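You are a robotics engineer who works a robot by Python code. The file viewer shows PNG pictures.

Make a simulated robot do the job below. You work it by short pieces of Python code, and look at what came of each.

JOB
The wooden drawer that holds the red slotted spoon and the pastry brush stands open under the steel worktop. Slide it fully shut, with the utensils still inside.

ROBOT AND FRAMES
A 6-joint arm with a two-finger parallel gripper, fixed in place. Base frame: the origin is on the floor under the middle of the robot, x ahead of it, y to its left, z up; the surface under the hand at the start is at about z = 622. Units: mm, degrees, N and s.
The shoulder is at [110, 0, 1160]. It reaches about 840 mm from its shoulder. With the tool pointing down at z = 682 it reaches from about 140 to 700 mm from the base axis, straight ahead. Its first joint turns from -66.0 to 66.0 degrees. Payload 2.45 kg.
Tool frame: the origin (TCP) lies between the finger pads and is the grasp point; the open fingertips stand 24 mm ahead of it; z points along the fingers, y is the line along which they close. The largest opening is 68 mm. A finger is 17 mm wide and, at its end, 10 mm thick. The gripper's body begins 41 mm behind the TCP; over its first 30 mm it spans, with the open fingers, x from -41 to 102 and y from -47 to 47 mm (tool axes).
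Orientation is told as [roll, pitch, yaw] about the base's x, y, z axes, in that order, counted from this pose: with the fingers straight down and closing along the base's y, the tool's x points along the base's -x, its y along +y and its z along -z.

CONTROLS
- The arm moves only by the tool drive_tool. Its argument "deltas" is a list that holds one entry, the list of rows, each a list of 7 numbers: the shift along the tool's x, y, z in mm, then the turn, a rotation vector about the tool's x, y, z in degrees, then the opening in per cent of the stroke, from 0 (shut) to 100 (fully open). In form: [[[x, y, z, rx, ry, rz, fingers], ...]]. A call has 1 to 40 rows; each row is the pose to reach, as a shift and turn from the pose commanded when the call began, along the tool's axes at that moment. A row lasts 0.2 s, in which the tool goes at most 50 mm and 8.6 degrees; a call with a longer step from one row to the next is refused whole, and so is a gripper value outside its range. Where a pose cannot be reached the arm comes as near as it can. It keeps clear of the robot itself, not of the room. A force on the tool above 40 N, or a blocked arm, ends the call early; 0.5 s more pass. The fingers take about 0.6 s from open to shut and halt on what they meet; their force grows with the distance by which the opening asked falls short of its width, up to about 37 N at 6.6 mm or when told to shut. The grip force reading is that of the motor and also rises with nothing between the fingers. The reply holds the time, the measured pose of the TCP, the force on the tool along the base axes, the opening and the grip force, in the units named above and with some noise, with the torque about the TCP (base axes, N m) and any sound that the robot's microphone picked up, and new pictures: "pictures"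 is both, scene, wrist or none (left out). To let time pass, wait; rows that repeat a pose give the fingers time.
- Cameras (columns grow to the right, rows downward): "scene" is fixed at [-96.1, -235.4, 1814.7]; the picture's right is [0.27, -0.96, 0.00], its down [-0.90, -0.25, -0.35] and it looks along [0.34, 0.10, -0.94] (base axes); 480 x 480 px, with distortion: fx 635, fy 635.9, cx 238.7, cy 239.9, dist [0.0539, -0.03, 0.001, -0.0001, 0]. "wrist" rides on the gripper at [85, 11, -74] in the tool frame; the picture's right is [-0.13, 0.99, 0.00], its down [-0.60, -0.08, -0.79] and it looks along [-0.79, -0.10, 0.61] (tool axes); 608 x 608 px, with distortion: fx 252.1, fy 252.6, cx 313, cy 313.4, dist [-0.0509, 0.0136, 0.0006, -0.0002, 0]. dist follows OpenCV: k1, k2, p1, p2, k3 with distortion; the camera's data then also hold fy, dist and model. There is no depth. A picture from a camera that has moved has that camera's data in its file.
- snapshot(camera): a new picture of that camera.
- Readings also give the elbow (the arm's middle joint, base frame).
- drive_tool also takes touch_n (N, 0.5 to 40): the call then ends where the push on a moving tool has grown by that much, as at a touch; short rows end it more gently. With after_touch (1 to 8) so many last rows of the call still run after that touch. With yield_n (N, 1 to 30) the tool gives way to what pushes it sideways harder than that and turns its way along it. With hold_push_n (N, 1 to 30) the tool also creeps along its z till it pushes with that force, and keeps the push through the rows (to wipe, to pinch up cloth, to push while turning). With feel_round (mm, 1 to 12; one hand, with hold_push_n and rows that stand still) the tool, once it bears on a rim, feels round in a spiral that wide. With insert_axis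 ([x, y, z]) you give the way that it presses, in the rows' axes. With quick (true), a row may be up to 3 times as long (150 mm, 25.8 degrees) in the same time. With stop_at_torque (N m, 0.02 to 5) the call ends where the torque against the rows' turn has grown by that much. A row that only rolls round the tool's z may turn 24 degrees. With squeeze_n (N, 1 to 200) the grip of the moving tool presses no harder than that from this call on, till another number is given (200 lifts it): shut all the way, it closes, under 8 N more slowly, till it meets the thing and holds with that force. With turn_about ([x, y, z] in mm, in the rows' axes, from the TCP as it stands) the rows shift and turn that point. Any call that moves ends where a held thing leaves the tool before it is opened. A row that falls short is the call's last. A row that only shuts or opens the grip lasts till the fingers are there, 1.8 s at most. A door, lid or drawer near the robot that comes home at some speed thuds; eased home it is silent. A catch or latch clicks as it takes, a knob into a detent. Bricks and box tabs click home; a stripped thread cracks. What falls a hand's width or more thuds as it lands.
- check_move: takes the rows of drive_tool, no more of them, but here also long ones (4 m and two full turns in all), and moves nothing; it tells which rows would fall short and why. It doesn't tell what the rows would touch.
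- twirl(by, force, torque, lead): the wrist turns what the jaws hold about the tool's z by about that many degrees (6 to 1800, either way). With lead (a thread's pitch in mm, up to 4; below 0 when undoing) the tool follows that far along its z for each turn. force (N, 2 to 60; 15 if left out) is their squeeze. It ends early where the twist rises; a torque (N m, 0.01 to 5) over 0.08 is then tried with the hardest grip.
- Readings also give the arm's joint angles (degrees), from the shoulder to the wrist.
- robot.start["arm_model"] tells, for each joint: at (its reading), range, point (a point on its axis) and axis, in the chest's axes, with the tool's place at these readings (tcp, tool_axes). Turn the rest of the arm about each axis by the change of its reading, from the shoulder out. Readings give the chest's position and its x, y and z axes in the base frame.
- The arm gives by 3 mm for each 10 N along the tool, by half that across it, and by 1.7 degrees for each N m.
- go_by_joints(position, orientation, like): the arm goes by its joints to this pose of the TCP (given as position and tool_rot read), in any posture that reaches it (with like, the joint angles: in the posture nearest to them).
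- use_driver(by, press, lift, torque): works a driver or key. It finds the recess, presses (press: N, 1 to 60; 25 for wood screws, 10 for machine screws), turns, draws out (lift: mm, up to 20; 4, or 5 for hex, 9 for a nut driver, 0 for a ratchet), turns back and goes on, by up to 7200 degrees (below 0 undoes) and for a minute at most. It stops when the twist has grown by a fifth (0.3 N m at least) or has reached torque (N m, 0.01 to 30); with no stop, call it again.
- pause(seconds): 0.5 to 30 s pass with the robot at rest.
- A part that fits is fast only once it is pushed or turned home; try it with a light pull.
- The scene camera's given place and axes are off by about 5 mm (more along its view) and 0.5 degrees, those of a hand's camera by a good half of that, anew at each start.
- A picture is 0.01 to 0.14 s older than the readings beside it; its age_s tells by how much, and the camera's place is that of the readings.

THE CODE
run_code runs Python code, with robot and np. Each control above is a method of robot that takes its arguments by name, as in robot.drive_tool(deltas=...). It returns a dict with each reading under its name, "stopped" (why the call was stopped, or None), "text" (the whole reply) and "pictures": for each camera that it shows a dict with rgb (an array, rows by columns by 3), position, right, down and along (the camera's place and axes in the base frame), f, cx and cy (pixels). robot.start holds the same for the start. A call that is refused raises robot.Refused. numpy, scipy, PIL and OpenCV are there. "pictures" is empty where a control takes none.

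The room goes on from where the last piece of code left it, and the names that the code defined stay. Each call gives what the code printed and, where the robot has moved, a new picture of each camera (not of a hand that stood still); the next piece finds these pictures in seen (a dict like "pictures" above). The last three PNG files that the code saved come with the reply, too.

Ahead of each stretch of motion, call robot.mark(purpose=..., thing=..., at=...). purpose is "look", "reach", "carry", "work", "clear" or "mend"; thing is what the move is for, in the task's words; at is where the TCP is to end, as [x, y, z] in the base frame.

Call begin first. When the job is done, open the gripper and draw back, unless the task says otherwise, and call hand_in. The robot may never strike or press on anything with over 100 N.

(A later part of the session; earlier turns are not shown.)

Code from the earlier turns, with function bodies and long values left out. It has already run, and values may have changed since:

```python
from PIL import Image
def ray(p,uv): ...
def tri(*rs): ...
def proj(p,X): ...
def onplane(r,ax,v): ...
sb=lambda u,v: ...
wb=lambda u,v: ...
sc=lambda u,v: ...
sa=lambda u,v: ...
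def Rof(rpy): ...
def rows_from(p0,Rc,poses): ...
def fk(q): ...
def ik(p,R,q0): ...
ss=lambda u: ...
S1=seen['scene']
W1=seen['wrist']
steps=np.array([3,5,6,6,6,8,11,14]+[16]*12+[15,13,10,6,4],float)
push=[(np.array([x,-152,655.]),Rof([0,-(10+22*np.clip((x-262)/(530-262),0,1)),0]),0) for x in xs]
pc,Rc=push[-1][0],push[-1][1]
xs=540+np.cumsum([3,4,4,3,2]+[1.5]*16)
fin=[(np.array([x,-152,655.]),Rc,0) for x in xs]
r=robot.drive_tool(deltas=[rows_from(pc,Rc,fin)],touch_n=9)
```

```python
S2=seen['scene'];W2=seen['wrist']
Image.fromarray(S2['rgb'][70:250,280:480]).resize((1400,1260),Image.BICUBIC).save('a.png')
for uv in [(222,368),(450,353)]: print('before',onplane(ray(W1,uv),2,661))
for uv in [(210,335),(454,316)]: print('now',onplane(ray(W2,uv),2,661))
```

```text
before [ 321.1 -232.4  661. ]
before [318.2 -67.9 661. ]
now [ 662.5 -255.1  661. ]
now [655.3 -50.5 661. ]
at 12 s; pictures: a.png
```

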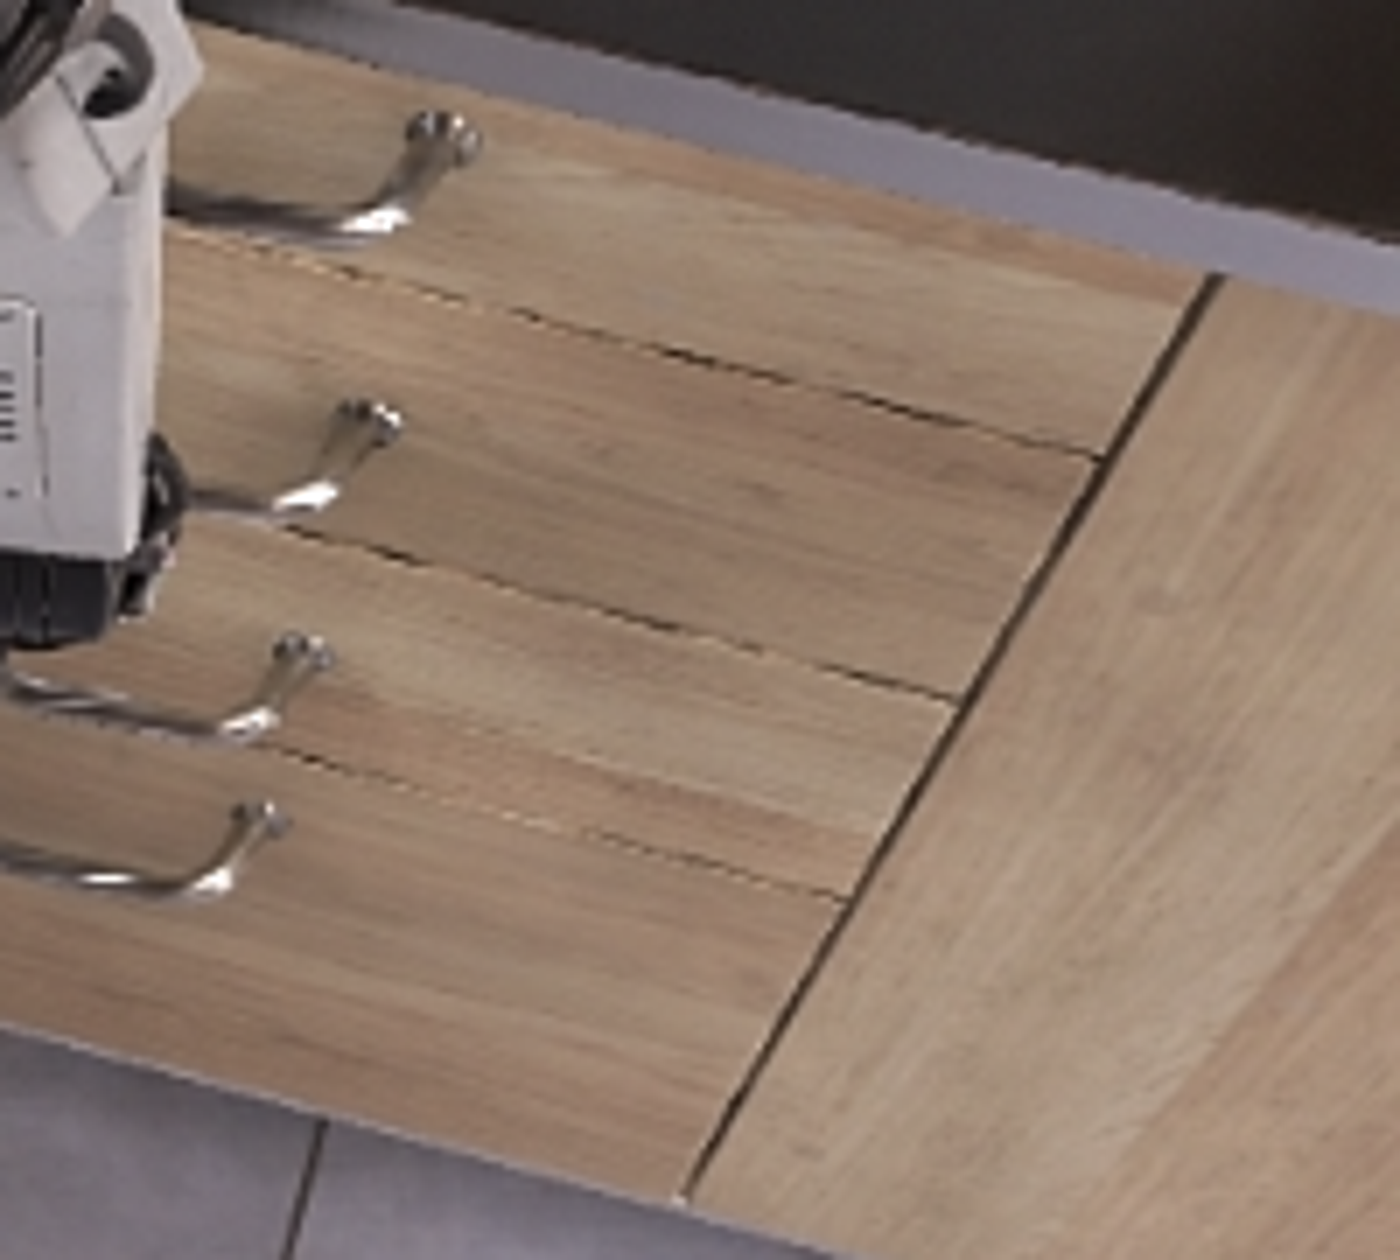

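```python
pc=np.array([561.,-152,655]);n=8
back=[(pc+ss(i/n)*np.array([-120,0,40.]),Rc,float(np.clip((i-2)*20,0,100))) for i in range(1,n+1)]
rows=rows_from(pc,Rc,back)
c=robot.check_move(deltas=[rows])['text'];print(c)
if 'every row' in c:
    robot.mark(purpose="clear",thing="shut wooden drawer",at=[441,-152,695])
    r=robot.drive_tool(deltas=[rows],pictures='both');print(r['text'])
    Image.fromarray(r['pictures']['scene']['rgb'][20:260,140:480]).resize((1700,1200),Image.BICUBIC).save('a.png')
```

```text
every row is in reach
t: 14.0
position: [441.9, -149.2, 696.0]
tool_rot: [-0.2, -32.1, -0.1]
force: [0.3, -0.1, -0.7]
ft_torque: [-0.01, 0.02, 0.04]
grip_width: 68.0
gripper_force: 0.1
joint angles: [32.0, 79.8, 0.0, 110.9, -24.6, -41.5, -8.8]
elbow: [377.6, -169.2, 1187.1]
joints allow a turn about the tool's z of: [180.0, -160.0]
chest position: [109.6, 0.9, 1160.4]
chest axes: [[1.0, 0.0, 0.0], [0.0, 1.0, 0.0], [0.0, 0.0, 1.0]]
at 14 s; pictures: scene, wrist, a.png
```

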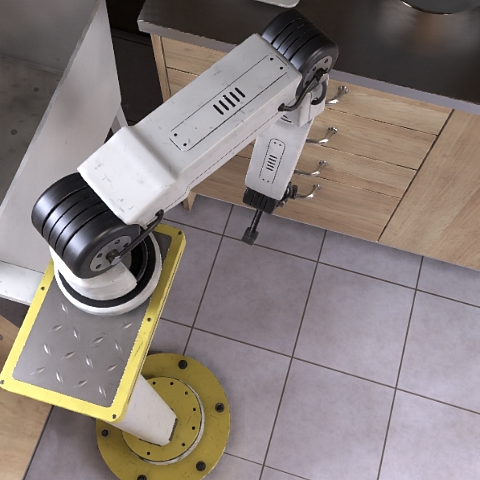

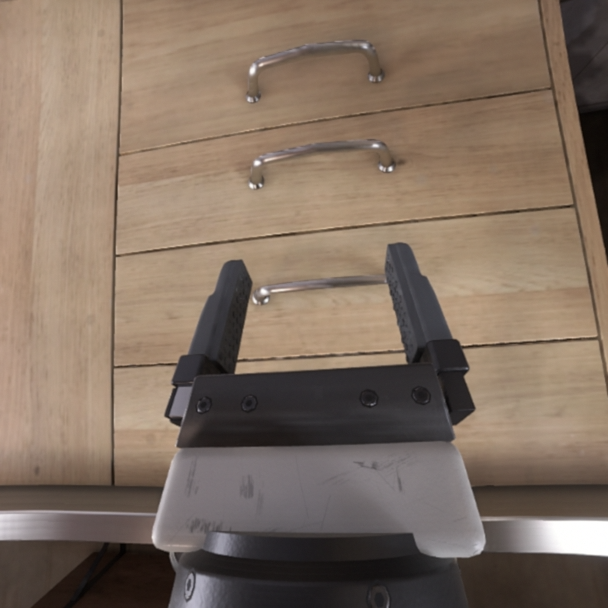

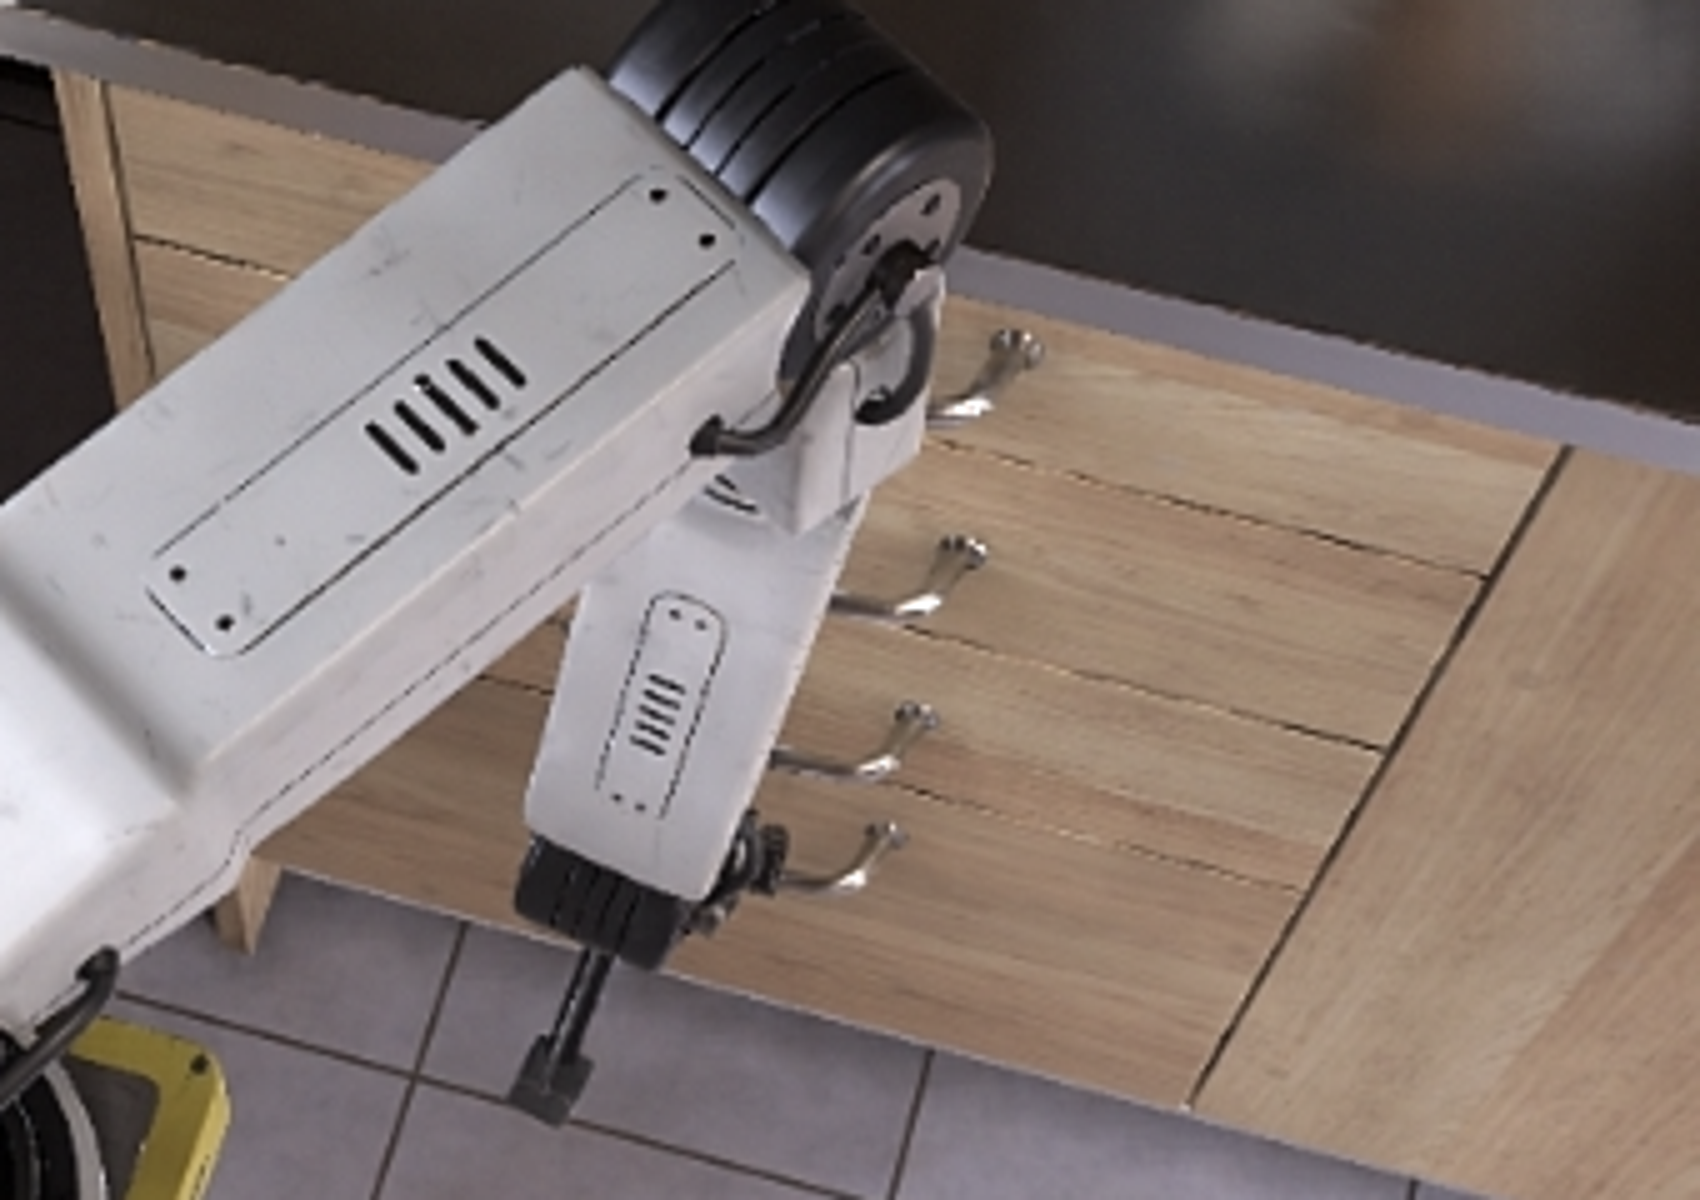

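Request:
hand_in()

```text
Handed in.
```

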